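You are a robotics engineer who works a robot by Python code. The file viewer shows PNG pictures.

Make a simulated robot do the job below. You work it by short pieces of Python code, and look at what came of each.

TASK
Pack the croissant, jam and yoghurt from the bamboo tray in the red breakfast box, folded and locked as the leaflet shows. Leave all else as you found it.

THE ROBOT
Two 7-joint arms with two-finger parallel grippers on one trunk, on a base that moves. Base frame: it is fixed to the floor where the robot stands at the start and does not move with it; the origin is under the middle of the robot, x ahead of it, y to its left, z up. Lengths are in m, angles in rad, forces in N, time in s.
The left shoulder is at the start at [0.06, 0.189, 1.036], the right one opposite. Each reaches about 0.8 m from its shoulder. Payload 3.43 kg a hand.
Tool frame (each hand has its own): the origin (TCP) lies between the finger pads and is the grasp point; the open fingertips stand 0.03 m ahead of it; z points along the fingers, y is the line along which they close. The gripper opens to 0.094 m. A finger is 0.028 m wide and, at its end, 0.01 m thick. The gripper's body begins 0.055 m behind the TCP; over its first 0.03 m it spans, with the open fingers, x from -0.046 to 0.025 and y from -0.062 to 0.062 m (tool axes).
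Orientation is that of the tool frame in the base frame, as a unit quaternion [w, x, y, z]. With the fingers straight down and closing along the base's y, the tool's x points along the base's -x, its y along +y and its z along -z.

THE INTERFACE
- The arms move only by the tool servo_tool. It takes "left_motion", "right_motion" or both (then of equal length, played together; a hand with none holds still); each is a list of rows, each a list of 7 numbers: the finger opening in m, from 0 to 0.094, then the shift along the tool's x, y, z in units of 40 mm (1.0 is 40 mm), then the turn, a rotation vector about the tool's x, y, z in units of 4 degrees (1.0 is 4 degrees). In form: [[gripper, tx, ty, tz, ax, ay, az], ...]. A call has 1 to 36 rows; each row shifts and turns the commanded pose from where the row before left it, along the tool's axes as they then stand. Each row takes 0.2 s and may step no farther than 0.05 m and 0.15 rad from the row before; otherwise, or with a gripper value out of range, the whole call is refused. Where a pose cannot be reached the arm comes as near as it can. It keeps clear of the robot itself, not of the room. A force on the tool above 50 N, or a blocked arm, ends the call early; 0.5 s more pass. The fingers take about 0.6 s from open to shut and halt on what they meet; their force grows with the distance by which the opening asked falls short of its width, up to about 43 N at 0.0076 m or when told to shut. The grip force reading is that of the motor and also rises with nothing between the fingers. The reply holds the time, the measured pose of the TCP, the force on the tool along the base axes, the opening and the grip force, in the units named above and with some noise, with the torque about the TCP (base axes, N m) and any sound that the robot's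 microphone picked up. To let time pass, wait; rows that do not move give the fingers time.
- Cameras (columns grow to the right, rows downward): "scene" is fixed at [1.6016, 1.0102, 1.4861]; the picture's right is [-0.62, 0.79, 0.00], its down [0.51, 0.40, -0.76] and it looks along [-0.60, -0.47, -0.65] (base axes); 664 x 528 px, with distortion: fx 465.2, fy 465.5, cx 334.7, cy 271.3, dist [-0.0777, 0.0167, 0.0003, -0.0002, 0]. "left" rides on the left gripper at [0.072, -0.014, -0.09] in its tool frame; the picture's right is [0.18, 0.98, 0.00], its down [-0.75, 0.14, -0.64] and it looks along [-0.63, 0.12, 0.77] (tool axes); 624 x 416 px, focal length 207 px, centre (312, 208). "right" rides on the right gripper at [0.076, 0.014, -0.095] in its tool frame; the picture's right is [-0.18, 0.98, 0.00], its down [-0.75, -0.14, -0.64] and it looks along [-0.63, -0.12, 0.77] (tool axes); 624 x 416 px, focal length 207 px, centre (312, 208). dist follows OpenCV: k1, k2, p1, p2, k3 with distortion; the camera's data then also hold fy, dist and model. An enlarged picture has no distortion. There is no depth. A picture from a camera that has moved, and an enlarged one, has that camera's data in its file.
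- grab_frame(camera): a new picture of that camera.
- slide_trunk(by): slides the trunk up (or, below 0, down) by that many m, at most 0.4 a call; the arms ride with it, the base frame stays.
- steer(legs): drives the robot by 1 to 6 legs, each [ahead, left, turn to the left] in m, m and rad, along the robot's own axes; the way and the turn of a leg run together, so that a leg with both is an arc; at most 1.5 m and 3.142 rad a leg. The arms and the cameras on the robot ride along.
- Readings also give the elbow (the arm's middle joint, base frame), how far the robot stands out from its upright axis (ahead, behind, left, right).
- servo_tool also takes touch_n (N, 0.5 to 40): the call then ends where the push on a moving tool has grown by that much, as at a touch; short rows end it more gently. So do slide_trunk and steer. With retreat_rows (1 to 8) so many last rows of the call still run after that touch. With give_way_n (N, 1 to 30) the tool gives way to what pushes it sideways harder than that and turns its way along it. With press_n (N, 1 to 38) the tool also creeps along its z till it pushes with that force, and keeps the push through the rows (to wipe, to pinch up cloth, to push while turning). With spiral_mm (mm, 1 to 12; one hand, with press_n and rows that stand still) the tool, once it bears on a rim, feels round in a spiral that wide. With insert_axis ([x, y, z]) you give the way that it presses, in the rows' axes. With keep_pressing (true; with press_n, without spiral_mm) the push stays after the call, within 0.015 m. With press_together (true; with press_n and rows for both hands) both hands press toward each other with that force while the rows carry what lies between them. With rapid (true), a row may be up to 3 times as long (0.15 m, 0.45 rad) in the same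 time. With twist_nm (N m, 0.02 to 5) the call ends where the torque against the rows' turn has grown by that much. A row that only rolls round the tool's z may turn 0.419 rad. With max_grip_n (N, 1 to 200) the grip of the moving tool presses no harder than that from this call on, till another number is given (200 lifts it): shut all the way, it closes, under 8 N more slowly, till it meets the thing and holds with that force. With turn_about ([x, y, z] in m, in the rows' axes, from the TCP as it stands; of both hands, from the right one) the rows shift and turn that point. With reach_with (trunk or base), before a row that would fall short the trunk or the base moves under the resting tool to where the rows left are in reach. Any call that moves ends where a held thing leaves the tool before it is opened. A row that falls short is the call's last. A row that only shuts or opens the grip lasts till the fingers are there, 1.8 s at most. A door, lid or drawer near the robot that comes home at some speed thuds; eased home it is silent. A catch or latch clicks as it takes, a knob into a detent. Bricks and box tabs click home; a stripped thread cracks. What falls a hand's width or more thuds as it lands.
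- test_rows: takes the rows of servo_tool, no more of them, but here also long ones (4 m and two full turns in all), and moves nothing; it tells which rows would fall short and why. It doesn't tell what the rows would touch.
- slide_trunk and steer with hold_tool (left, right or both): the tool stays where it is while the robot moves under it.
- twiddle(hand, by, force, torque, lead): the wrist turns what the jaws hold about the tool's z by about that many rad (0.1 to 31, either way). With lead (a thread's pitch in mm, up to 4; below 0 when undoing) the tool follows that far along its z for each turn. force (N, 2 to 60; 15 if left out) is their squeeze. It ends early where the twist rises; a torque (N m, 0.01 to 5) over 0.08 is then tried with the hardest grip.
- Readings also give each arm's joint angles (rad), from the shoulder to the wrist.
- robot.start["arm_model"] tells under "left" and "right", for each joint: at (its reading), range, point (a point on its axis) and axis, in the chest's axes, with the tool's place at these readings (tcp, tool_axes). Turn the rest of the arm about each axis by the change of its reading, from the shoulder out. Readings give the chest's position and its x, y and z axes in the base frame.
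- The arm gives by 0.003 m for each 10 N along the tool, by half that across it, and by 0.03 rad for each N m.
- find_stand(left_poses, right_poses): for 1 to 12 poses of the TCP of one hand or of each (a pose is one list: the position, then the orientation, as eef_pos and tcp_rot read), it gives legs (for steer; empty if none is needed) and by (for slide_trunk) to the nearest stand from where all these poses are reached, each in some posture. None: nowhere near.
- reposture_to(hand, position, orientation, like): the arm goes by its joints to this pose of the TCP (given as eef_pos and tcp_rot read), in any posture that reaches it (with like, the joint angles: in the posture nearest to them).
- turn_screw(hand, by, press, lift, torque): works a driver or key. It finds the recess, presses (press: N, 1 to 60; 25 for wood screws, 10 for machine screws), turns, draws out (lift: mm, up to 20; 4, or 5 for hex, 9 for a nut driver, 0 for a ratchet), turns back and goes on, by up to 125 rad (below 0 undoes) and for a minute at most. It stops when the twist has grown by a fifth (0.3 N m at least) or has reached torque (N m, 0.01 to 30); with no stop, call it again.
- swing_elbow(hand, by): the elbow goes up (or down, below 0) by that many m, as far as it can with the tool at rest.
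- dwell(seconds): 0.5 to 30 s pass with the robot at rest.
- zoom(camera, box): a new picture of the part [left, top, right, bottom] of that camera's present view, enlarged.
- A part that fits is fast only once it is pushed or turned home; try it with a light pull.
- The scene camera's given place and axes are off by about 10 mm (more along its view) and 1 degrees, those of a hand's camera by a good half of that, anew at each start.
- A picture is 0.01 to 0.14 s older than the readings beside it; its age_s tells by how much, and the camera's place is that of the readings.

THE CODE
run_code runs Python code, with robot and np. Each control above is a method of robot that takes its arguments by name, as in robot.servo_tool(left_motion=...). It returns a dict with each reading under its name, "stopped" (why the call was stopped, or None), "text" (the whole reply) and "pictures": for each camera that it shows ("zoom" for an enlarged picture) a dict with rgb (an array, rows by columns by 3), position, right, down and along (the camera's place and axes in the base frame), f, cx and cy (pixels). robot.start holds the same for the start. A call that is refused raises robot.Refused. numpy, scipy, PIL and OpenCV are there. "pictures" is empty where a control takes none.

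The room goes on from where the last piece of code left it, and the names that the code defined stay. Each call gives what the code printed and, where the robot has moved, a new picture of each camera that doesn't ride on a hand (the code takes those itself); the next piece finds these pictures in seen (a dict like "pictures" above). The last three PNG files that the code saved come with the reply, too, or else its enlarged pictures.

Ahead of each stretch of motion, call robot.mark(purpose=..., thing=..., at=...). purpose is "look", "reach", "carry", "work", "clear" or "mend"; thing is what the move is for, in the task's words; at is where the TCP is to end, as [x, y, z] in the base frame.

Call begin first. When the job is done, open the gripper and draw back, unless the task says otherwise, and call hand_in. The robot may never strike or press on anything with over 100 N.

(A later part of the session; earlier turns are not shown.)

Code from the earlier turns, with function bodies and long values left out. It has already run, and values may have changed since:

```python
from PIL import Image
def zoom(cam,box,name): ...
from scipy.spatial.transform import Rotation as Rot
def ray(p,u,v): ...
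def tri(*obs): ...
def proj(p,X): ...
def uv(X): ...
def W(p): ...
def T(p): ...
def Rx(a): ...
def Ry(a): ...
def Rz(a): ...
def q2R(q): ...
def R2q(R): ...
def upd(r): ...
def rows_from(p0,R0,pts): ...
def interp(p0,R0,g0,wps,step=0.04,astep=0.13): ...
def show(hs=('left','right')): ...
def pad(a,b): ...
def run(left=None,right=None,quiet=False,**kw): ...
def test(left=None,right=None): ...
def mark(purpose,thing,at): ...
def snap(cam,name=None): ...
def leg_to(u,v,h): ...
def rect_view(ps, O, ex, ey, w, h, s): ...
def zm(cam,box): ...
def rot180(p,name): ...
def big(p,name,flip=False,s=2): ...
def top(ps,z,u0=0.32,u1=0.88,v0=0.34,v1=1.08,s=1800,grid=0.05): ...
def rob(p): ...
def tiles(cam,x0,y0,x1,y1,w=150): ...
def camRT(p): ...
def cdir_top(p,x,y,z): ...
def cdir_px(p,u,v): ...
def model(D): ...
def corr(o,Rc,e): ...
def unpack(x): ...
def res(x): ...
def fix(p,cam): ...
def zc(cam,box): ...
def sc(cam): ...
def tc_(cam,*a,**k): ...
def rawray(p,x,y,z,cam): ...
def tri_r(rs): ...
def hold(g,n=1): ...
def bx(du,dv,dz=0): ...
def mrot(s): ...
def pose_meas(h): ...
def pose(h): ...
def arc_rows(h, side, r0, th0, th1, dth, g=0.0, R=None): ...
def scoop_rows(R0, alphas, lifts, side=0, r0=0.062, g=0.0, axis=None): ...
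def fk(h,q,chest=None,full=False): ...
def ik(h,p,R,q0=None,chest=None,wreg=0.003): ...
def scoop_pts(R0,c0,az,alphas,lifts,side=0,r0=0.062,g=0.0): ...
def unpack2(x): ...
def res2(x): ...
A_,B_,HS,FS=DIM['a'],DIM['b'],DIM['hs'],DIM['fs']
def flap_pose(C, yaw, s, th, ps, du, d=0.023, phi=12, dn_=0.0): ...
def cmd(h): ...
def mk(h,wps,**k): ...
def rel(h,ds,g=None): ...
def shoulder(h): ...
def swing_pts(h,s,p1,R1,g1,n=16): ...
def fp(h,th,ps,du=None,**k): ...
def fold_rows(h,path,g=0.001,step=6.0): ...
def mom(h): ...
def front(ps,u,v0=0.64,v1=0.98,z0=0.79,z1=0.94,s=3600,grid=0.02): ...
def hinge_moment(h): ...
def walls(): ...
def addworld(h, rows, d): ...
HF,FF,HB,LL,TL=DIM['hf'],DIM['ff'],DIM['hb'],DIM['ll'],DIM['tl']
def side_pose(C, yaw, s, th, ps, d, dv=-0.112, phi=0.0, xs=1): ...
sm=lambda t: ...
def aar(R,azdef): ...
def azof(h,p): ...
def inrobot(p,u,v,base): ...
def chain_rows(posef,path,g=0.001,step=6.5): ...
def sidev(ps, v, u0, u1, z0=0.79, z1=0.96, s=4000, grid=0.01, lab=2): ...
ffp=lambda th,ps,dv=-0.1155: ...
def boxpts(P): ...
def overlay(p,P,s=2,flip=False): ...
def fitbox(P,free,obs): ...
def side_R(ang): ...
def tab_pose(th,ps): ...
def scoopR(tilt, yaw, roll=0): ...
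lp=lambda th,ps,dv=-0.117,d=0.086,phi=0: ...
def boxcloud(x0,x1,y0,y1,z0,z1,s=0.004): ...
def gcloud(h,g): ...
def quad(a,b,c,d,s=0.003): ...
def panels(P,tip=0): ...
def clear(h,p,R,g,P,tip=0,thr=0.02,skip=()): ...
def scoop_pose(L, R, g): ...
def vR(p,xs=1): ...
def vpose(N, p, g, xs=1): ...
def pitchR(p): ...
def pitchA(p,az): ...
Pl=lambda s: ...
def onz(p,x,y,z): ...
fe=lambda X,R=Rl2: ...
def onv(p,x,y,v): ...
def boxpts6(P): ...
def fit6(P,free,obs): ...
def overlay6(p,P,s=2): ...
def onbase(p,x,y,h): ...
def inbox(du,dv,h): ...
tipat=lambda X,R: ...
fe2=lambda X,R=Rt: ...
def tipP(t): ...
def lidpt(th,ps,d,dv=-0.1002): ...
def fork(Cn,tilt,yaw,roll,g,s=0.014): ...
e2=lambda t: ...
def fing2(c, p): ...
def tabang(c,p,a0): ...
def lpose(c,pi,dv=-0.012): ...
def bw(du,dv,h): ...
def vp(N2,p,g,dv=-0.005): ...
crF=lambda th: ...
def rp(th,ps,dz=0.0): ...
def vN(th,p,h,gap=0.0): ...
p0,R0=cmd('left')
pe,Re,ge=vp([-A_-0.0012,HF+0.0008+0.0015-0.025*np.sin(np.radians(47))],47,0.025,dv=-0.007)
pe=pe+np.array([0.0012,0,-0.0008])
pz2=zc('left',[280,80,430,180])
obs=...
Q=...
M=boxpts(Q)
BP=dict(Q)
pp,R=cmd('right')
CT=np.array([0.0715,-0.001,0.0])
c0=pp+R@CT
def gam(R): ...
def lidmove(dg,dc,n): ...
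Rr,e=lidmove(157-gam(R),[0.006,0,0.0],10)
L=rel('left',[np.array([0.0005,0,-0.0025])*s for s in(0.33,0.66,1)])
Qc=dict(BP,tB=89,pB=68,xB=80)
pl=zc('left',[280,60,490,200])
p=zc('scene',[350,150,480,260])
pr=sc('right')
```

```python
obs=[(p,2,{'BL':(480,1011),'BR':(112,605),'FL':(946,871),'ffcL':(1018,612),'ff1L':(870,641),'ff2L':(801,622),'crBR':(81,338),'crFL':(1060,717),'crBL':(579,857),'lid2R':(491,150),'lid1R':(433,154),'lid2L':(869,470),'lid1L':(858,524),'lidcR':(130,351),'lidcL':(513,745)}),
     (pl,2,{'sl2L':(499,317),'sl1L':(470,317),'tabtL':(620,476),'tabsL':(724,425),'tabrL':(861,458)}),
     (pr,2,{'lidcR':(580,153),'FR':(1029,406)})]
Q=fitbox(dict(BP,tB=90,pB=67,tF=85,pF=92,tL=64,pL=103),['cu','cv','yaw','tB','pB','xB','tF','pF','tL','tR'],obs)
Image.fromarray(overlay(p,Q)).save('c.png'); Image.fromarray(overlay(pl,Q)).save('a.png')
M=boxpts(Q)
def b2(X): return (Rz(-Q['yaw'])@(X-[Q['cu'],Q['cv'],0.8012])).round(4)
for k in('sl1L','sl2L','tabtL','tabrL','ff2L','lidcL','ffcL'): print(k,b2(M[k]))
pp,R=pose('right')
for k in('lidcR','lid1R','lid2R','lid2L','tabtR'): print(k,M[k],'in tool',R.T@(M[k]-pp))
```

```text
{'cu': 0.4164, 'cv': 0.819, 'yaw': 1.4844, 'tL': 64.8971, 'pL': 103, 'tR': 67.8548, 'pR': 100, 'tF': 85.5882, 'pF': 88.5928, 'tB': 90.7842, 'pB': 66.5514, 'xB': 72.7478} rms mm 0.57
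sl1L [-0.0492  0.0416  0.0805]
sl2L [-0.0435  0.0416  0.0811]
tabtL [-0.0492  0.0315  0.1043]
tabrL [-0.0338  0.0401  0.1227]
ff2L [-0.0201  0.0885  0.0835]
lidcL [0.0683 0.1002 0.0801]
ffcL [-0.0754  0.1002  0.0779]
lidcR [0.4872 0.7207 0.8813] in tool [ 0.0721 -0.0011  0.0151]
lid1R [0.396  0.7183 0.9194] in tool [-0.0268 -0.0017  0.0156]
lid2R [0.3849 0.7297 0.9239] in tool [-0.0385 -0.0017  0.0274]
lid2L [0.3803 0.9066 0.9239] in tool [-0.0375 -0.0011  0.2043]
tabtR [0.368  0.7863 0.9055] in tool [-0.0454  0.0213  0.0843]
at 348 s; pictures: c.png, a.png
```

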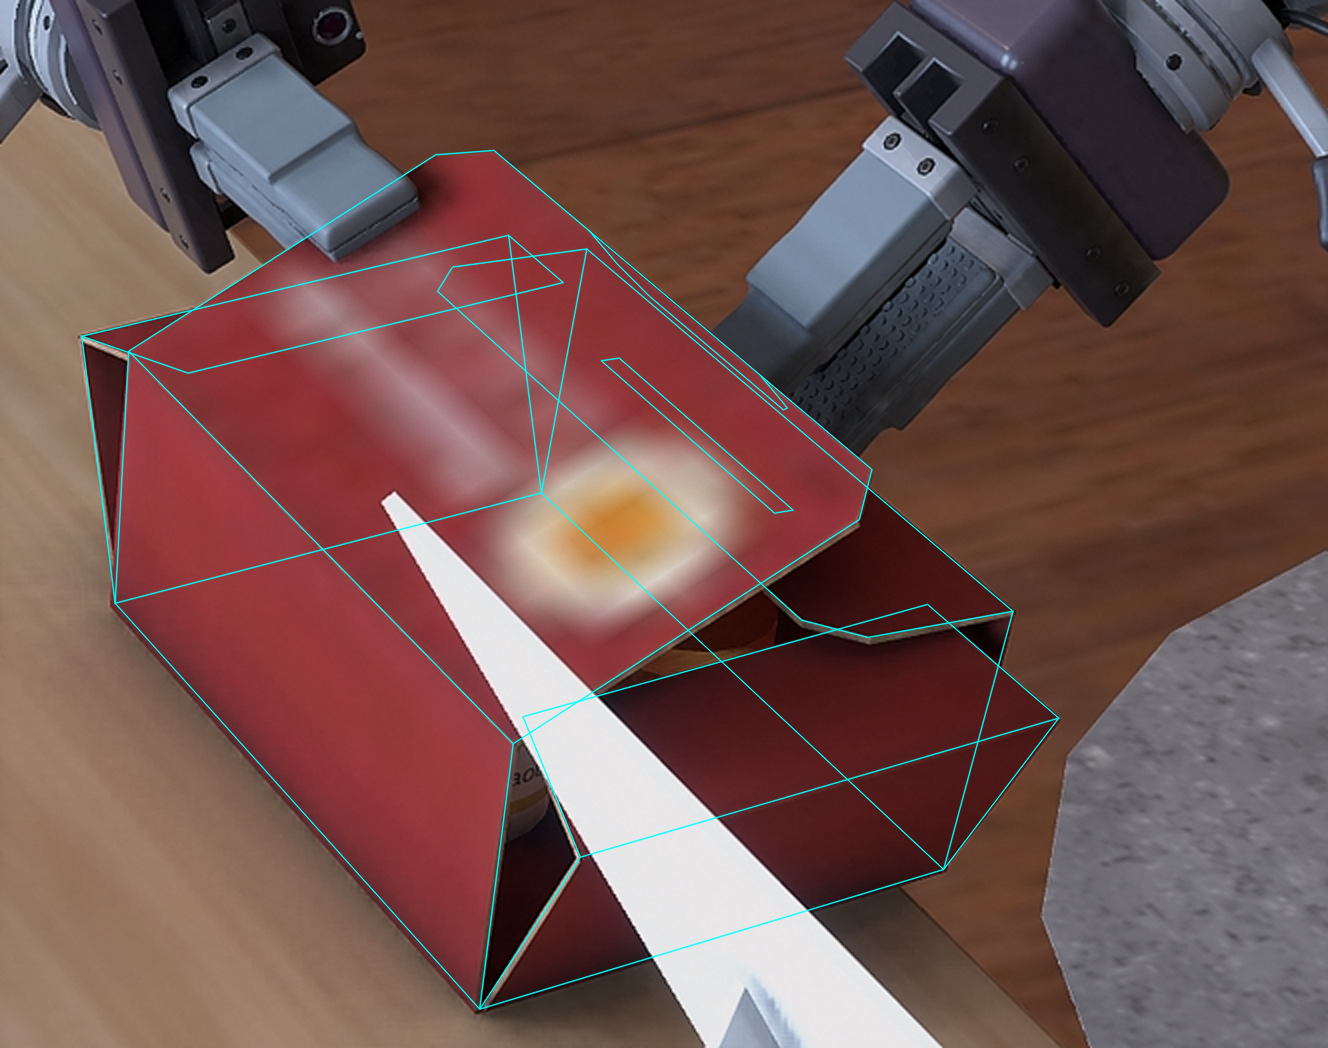

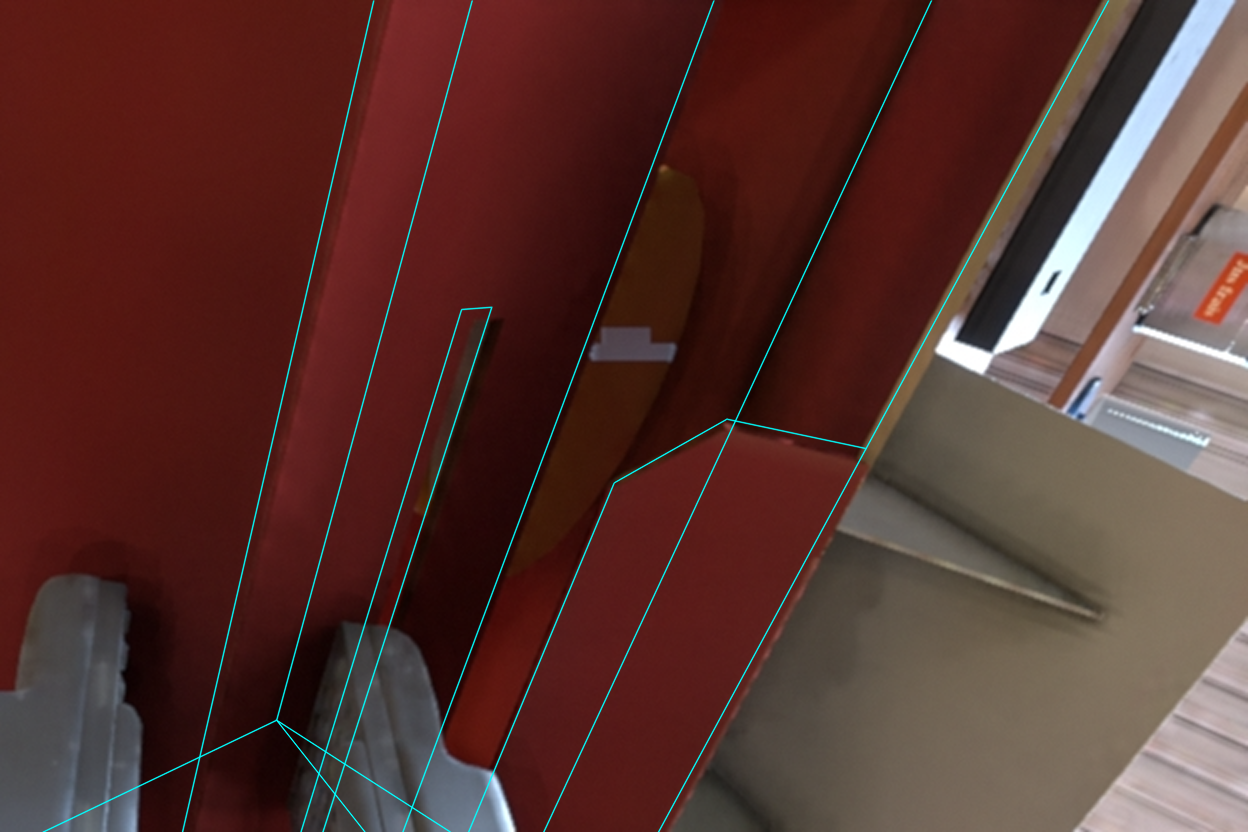

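```python
prz=zc('right',[290,130,410,210]); Image.fromarray(overlay(prz,dict(Q,xB=80))).save('a.png'); big(prz,'b.png')
```

```text
at 348 s; pictures: a.png, b.png
```

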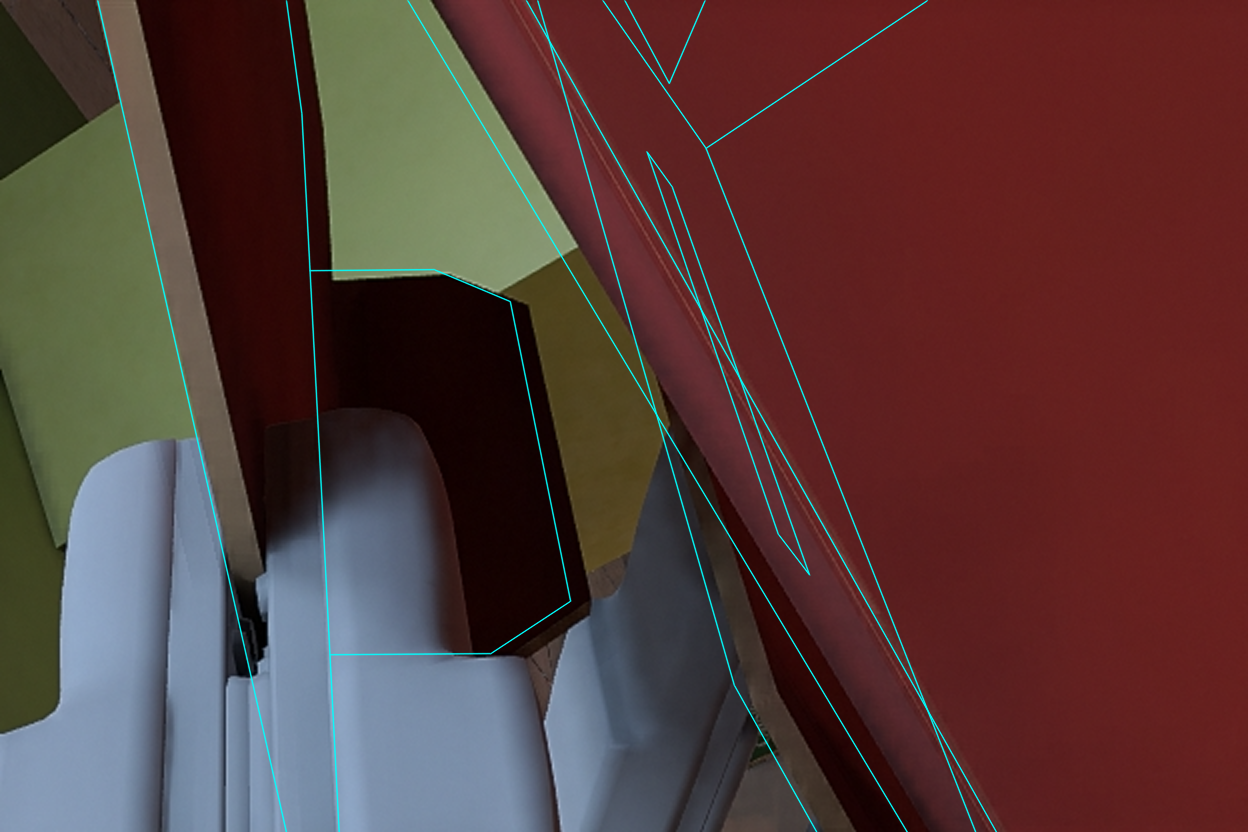

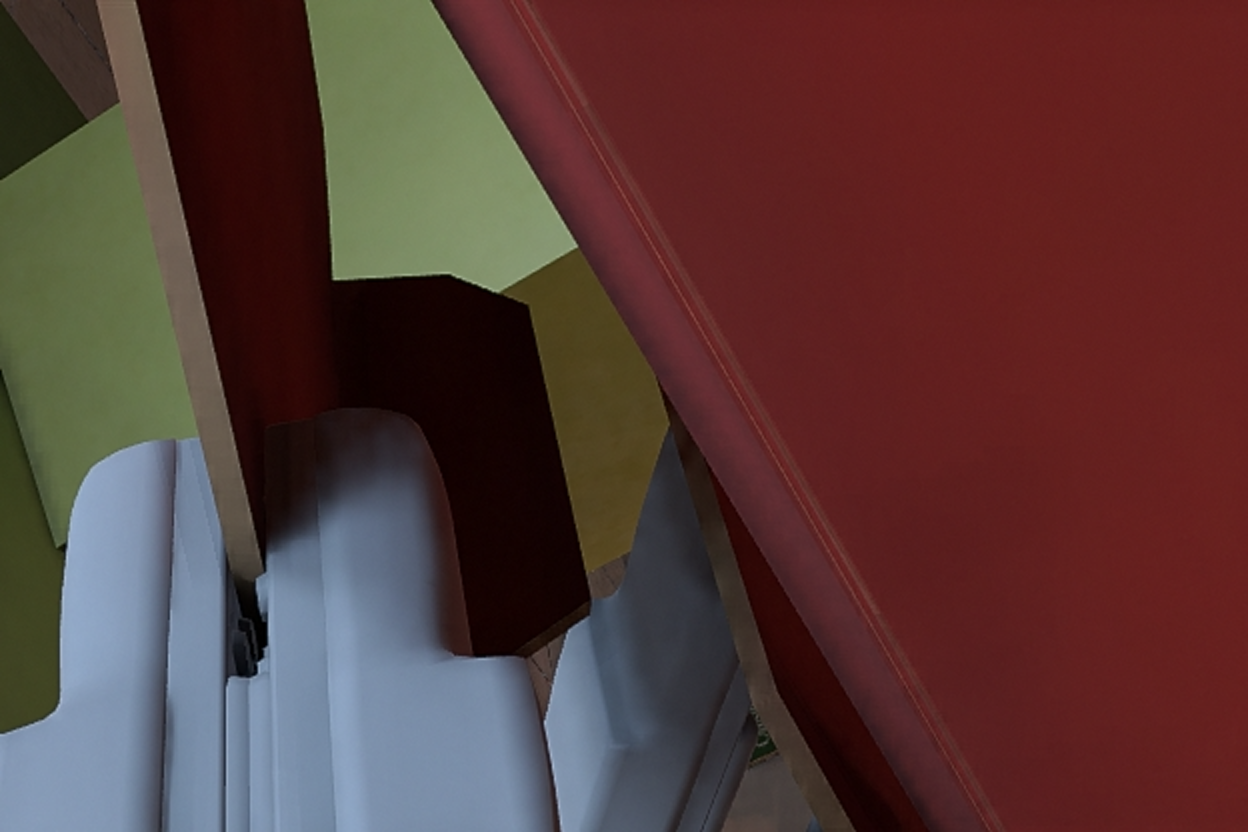

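```python
BP=dict(Q,xB=82)
Rr,e=lidmove(8.5,[0.0025,0,0.0007],5)
mark('work','tab of the lid (into the slot)',e[0])
r=run(None,Rr); print(mom('right'))
Qc=dict(BP,tB=89,pB=76.8)
pl=zc('left',[300,80,420,160]); p=zc('scene',[400,185,470,240]); prz=zc('right',[290,130,410,210])
big(pl,'a.png'); Image.fromarray(overlay(pl,Qc)).save('b.png'); Image.fromarray(overlay(p,Qc)).save('c.png')
```

```text
right p [0.4222 0.7031 0.8975] z [-0.03   1.     0.004] y [-0.242 -0.003 -0.97 ] F [-1.4  0.3  3.4] w 0.0009 gf 30.5 q [0.148, 1.489, 0.48, 0.478, -1.707, -1.689, -0.639] elb [0.226 0.528 1.085]
t 349.7 base [-0.1139  0.7584] -0.003 chest z 1.1632 stopped None
  >> right joints allow a turn about the tool's z of: [3.665, -2.443]
[ 0.02  -0.102  0.03 ]
at 350 s; pictures: scene, a.png, b.png, c.png
```

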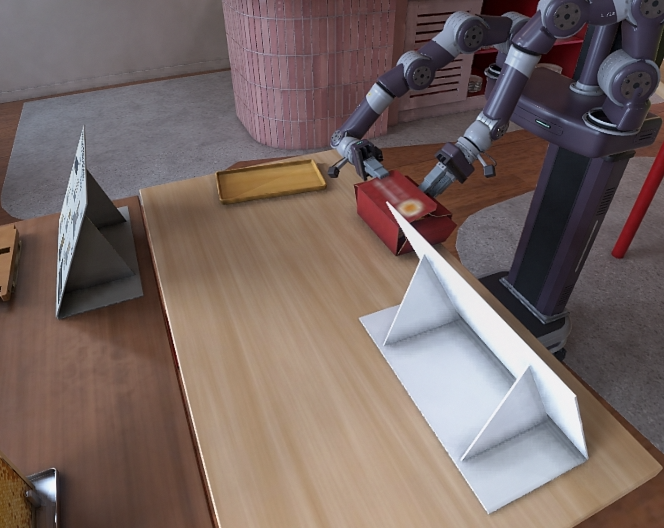

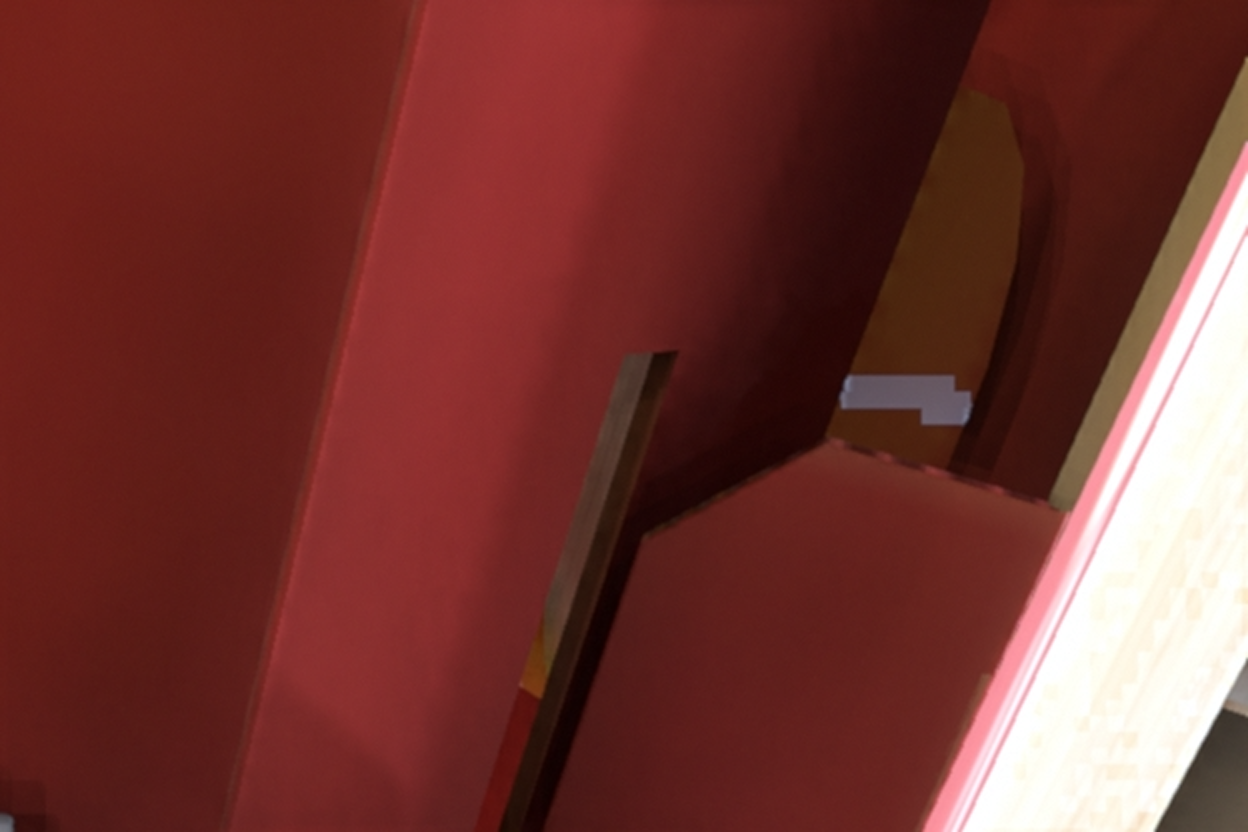

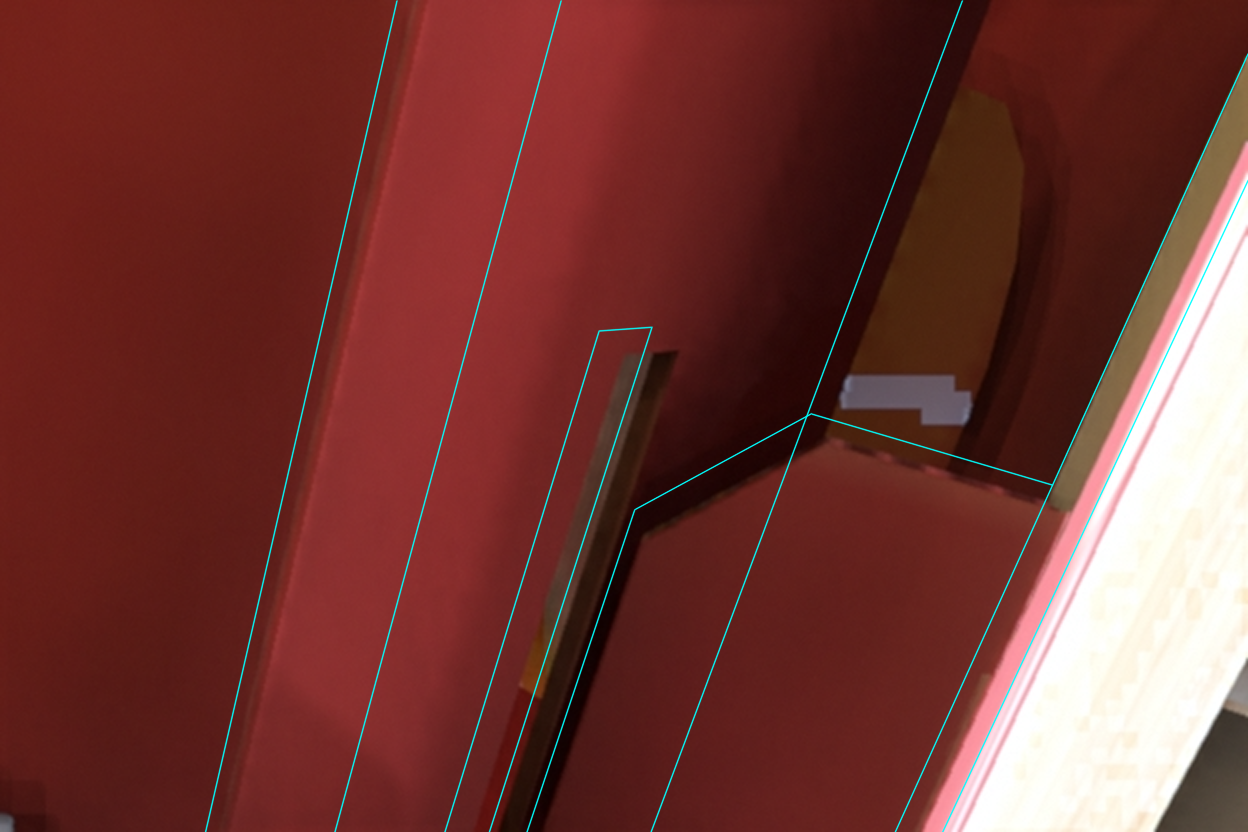

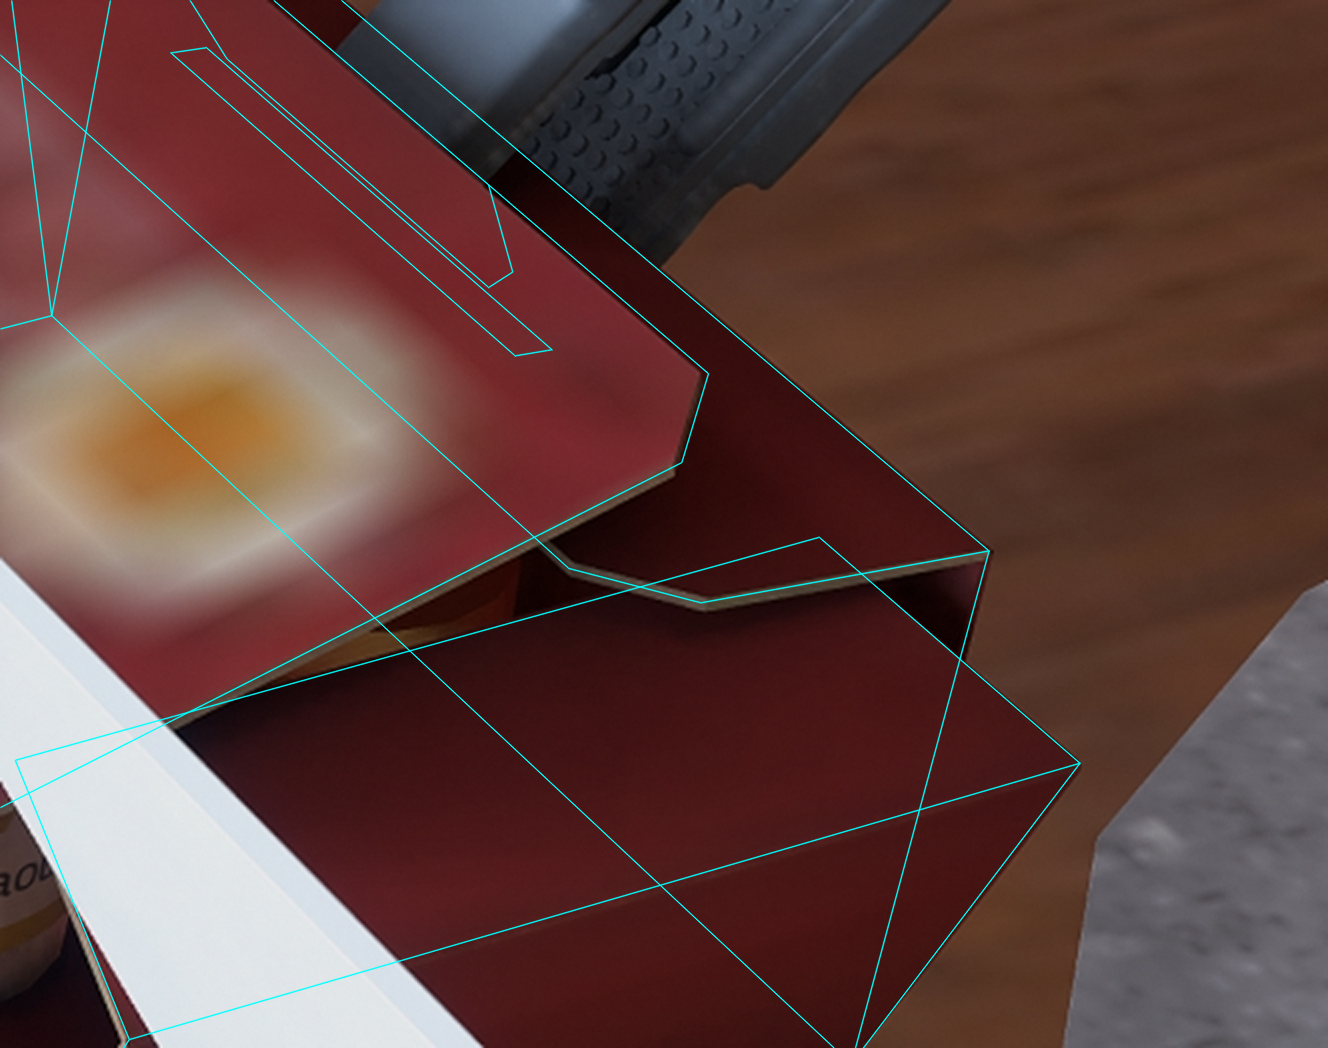

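```python
Rr,e=lidmove(3.2,[-0.0008,0,0.0],4)
mark('work','tab of the lid (into the slot)',e[0])
r=run(None,Rr); print(mom('right'))
pl=zc('left',[300,80,420,160]); prz=zc('right',[290,130,410,210])
big(pl,'a.png'); big(prz,'b.png')
```

```text
right p [0.4179 0.7044 0.8938] z [-0.032  0.999  0.005] y [-0.192 -0.002 -0.981] F [-0.7  0.5  2.4] w 0.0009 gf 30.4 q [0.15, 1.485, 0.522, 0.435, -1.709, -1.689, -0.686] elb [0.228 0.53  1.08 ]
t 350.9 base [-0.1139  0.7584] -0.003 chest z 1.1632 stopped None
  >> right joints allow a turn about the tool's z of: [3.84, -2.443]
[ 0.051 -0.075  0.01 ]
at 351 s; pictures: scene, a.png, b.png
```

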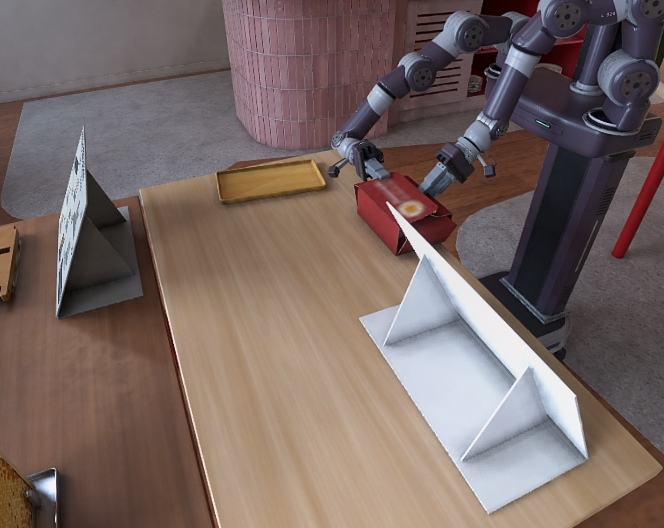

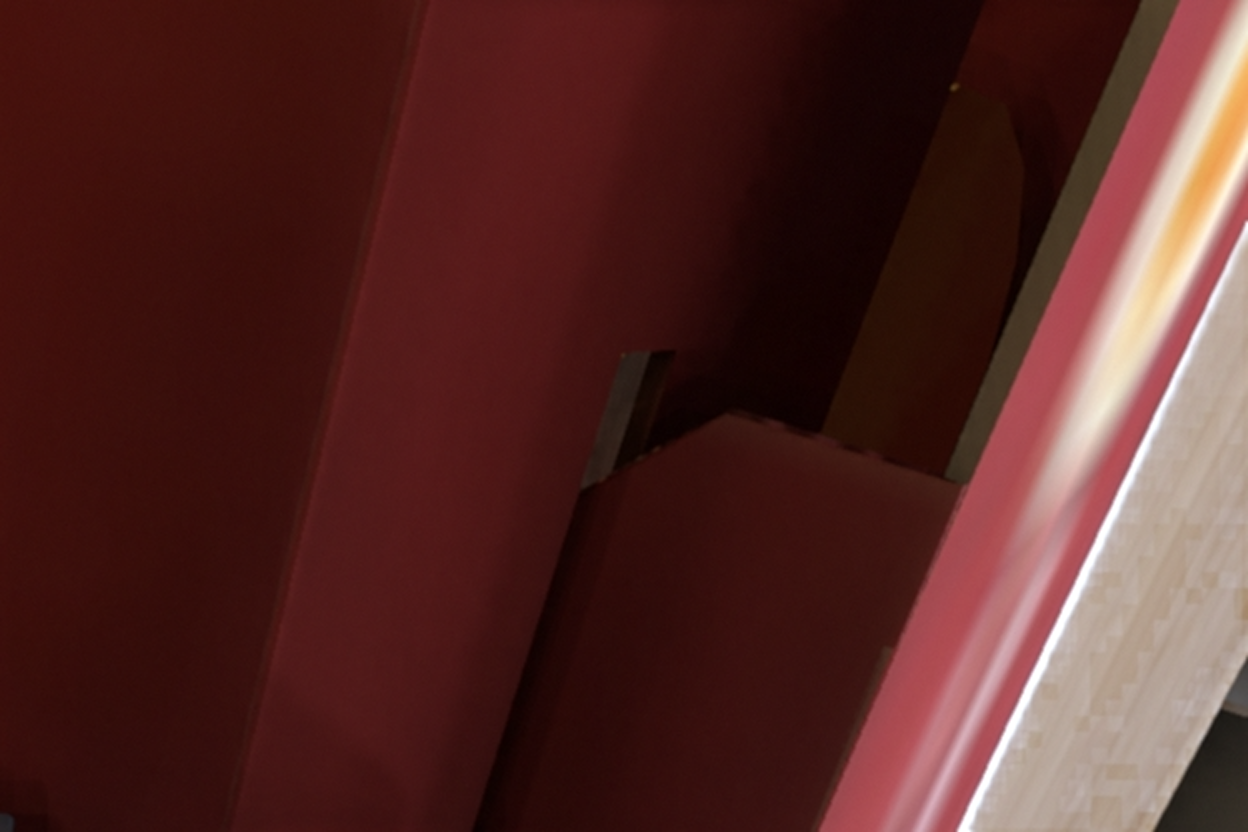

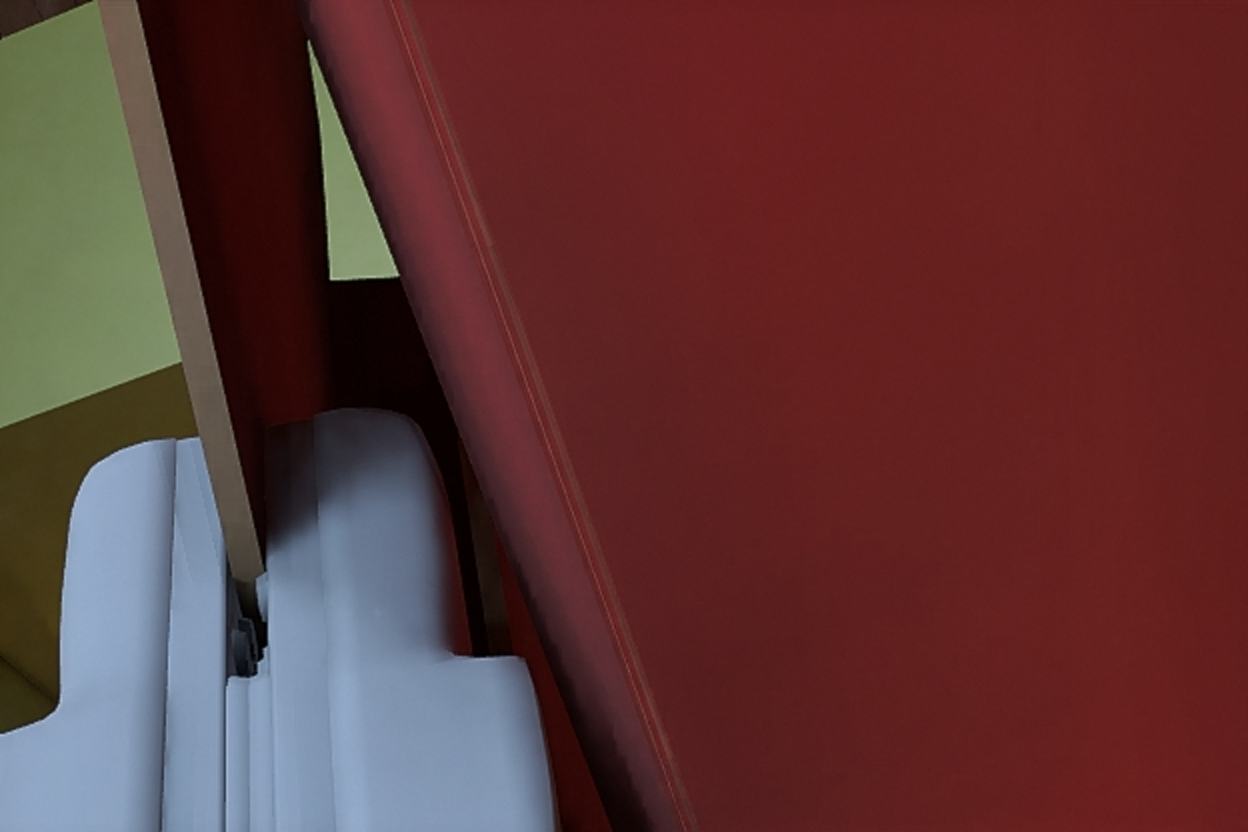

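```python
pp,R=pose('right'); print(gam(R))
Rr,e=lidmove(173.8-gam(R),[-0.0028,0,0.0],5)
mark('work','tab of the lid (into the slot)',e[0])
r=run(None,Rr); print(mom('right')); show(['left'])
pl=zc('left',[270,60,450,180]); prz=sc('right'); p=zc('scene',[350,160,470,260])
big(pl,'a.png'); big(prz,'b.png'); big(p,'c.png')
```

```text
168.95904044915233
right p [0.4152 0.7043 0.8894] z [-0.032  0.999  0.005] y [-0.111  0.002 -0.994] F [ 0.3 -1.   2. ] w 0.0009 gf 30.4 q [0.15, 1.496, 0.534, 0.414, -1.709, -1.691, -0.77] elb [0.226 0.53  1.073]
t 352.1 base [-0.1139  0.7584] -0.003 chest z 1.1632 stopped None
  >> right joints allow a turn about the tool's z of: [3.84, -2.269]
[-0.076 -0.006 -0.01 ]
left p [0.3267 0.8093 0.8936] z [ 0.74   0.02  -0.673] y [0.672 0.017 0.74 ] F [0.8 0.8 3.9] w 0.0252 gf 0.6 q [-0.557, 0.124, 1.454, 1.333, -2.403, 0.651, 1.363] elb [0.096 0.857 1.286]
t 352.1 base [-0.1139  0.7584] -0.003 chest z 1.1632 stopped None
at 352 s; pictures: scene, a.png, b.png, c.png
```

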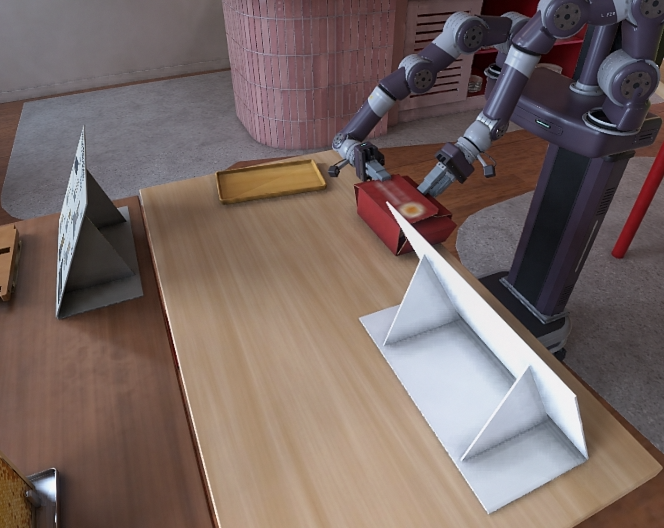

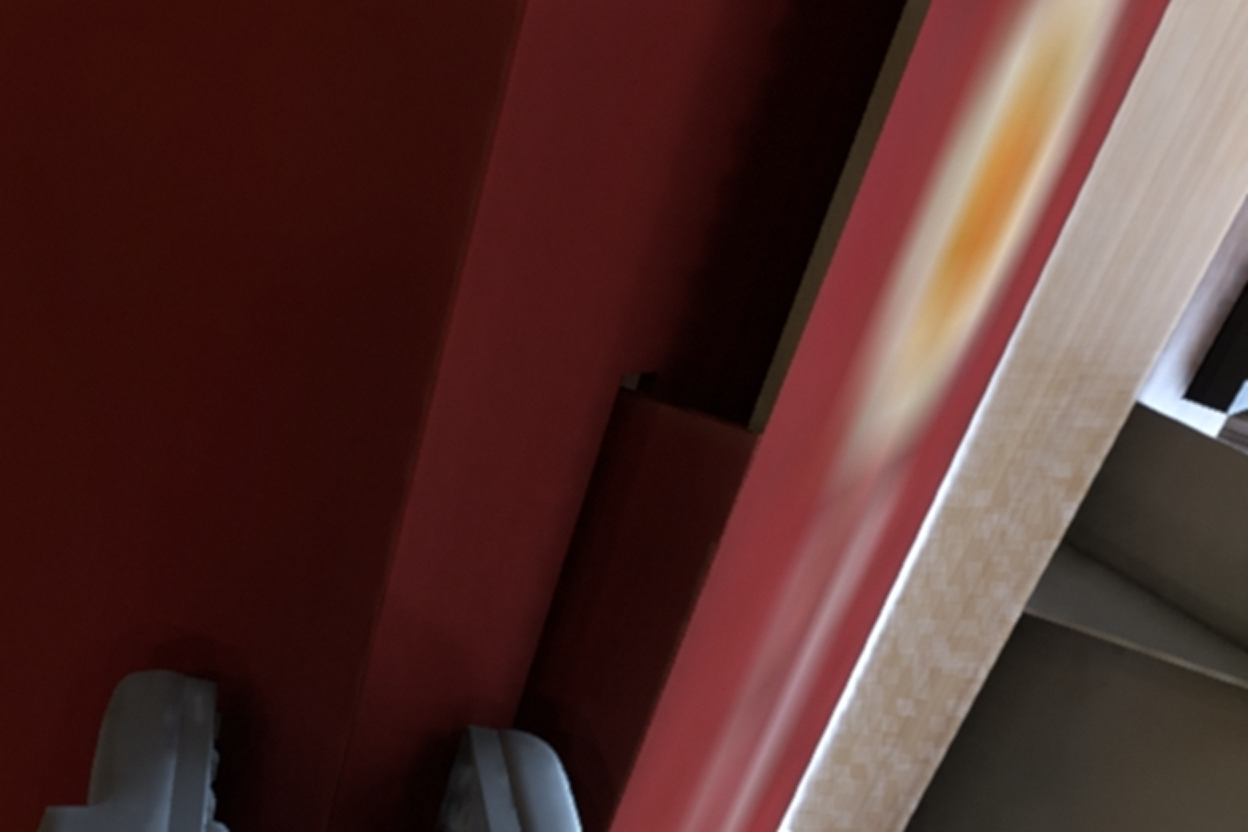

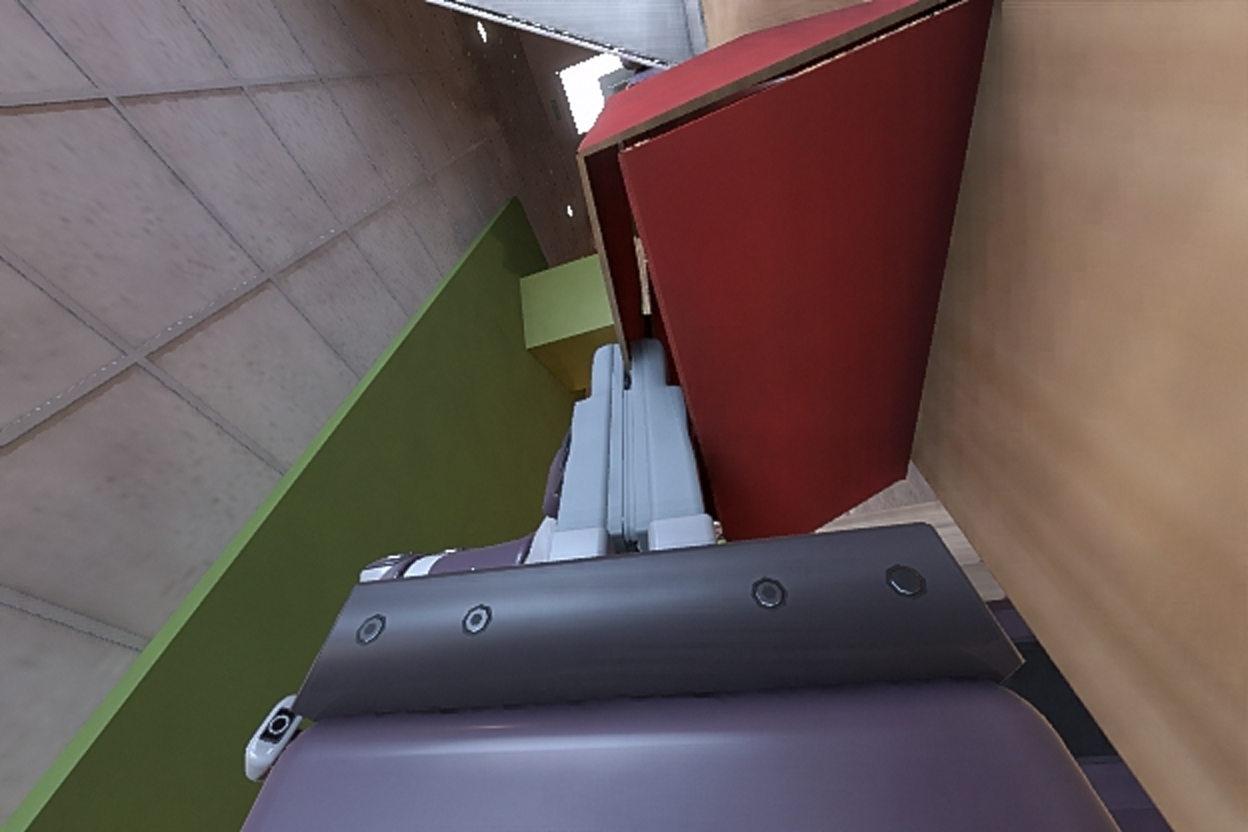

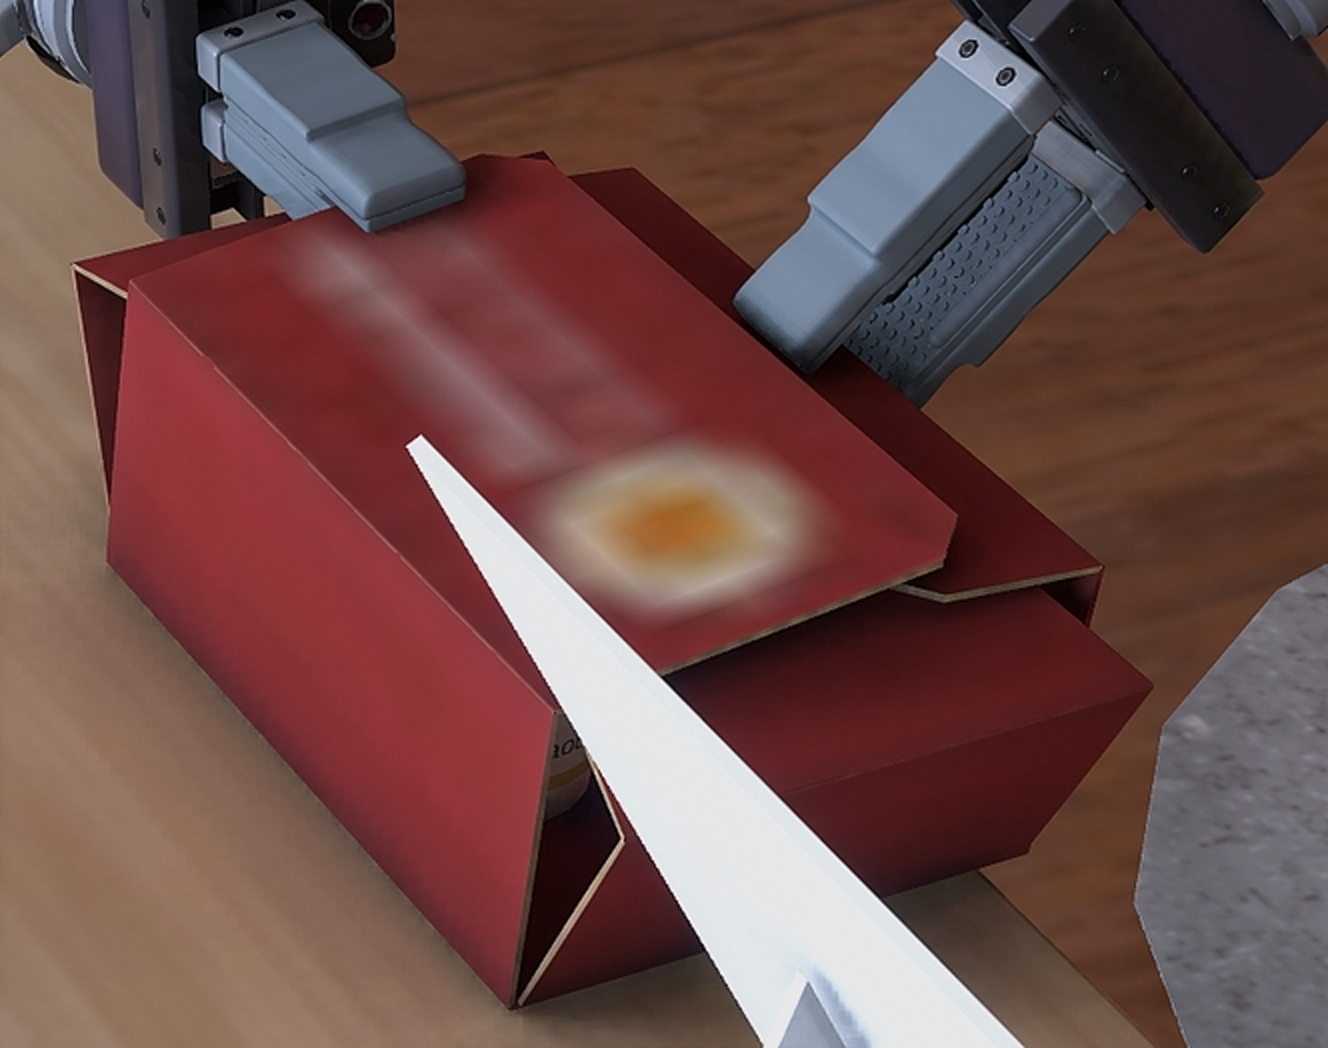

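```python
p0,R0=cmd('left'); pm,_=pose('left')
Nw=p0-0.0125*R0[:,1]+0.03*R0[:,2]; print('N',Nw, 'meas', pm-0.0125*R0[:,1]+0.03*R0[:,2])
pitch0=np.degrees(np.arctan2(R0[2,1],np.hypot(R0[0,1],R0[1,1]))); print(pitch0)
def nposed(dN,p,g):
    R=R0@Rot.from_rotvec([np.radians(pitch0-p),0,0]).as_matrix()
    return Nw+Rz(BP['yaw'])@np.array(dN)+g/2*R[:,1]-0.03*R[:,2],R,g
print(nposed([0,0,0],31,0.056)[1].round(3))
pp,R=pose('right'); edge=pp+R@np.array([-0.0385,-0.001,0.106]); print('lid edge',edge)
seq=[([0,0,0.003],pitch0,0.025),([0,0,0.006],pitch0,0.028),([0,0,0.0065],pitch0,0.035),([0,0,0.0065],pitch0,0.042),([0,0,0.0065],46,0.049),([0,0,0.0065],43,0.055),([0,0,0.0065],39,0.057),([0,0,0.0065],35,0.057),([0,0,0.005],32,0.057),([0,0,0.003],31,0.057),([0.0002,0,0.001],31,0.057)]
pts=[nposed(*s) for s in seq]
for a,b,g in pts:
    F_=a+g/2*b[:,1]+0.03*b[:,2]; print(F_.round(4), (F_+0.008*b[:,1]).round(4))
L=rows_from(p0,R0,pts); test(L)
```

```text
N [0.3406 0.8095 0.8634] meas [0.3405 0.8096 0.8642]
47.729333066759075
[[-0.026  0.857  0.515]
 [ 1.     0.022  0.014]
 [ 0.     0.515 -0.857]]
lid edge [0.3737 0.809  0.8953]
[0.3574 0.8099 0.8849] [0.3628 0.8101 0.8908]
[0.3594 0.81   0.8901] [0.3648 0.8101 0.896 ]
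[0.3641 0.8101 0.8958] [0.3695 0.8103 0.9017]
[0.3688 0.8102 0.901 ] [0.3742 0.8104 0.9069]
[0.3746 0.8104 0.9051] [0.3802 0.8105 0.9109]
[0.3808 0.8105 0.9074] [0.3866 0.8107 0.9128]
[0.3849 0.8107 0.9057] [0.3911 0.8108 0.9108]
[0.3873 0.8107 0.9026] [0.3938 0.8109 0.9072]
[0.3889 0.8108 0.8986] [0.3957 0.8109 0.9028]
[0.3894 0.8108 0.8957] [0.3963 0.811  0.8999]
[0.3896 0.8108 0.8937] [0.3965 0.811  0.8979]
every row is in reach
at 352 s; pictures: scene
```

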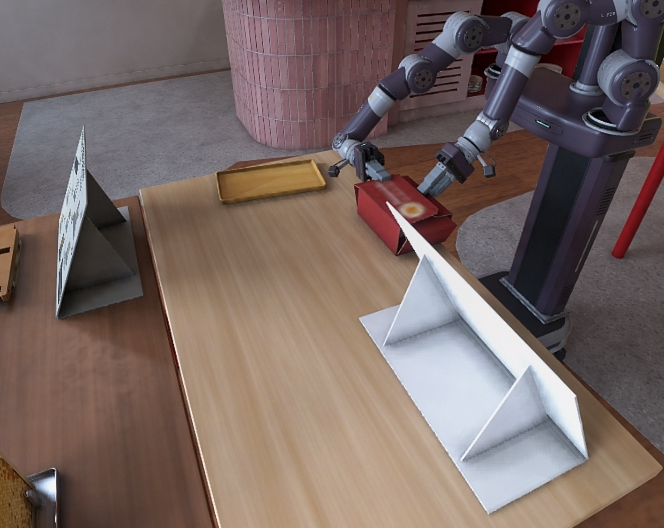

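```python
seq[-1]=([0.0002,0,0.0017],31,0.057)
pts=[nposed(*s) for s in seq]; L=rows_from(p0,R0,pts)
mark('reach','lid of the red breakfast box (hold it down)',pts[-1][0])
r=run(L); print(mom('left')); show(['right']); print(mom('right'))
pl=zc('left',[230,40,470,200]); p=zc('scene',[350,160,470,260])
big(pl,'a.png'); big(p,'c.png')
```

```text
left p [0.3503 0.8098 0.9038] z [ 0.511  0.014 -0.859] y [0.859 0.02  0.511] F [0.2 0.5 2.2] w 0.0575 gf 0.3 q [-0.442, 0.291, 1.026, 1.47, -2.087, 0.271, 0.942] elb [0.128 0.862 1.323]
t 354.6 base [-0.1139  0.7584] -0.003 chest z 1.1632 stopped None
  >> left joints allow a turn about the tool's z of: [4.363, -3.142]
[-0.007 -0.094  0.   ]
right p [0.4154 0.7043 0.8893] z [-0.032  0.999  0.005] y [-0.11   0.002 -0.994] F [ 0.5 -0.1  2.8] w 0.0009 gf 30.2 q [0.15, 1.497, 0.534, 0.414, -1.709, -1.691, -0.773] elb [0.222 0.533 1.074]
t 354.6 base [-0.1139  0.7584] -0.003 chest z 1.1632 stopped None
[-0.051 -0.118  0.03 ]
at 355 s; pictures: scene, a.png, c.png
```

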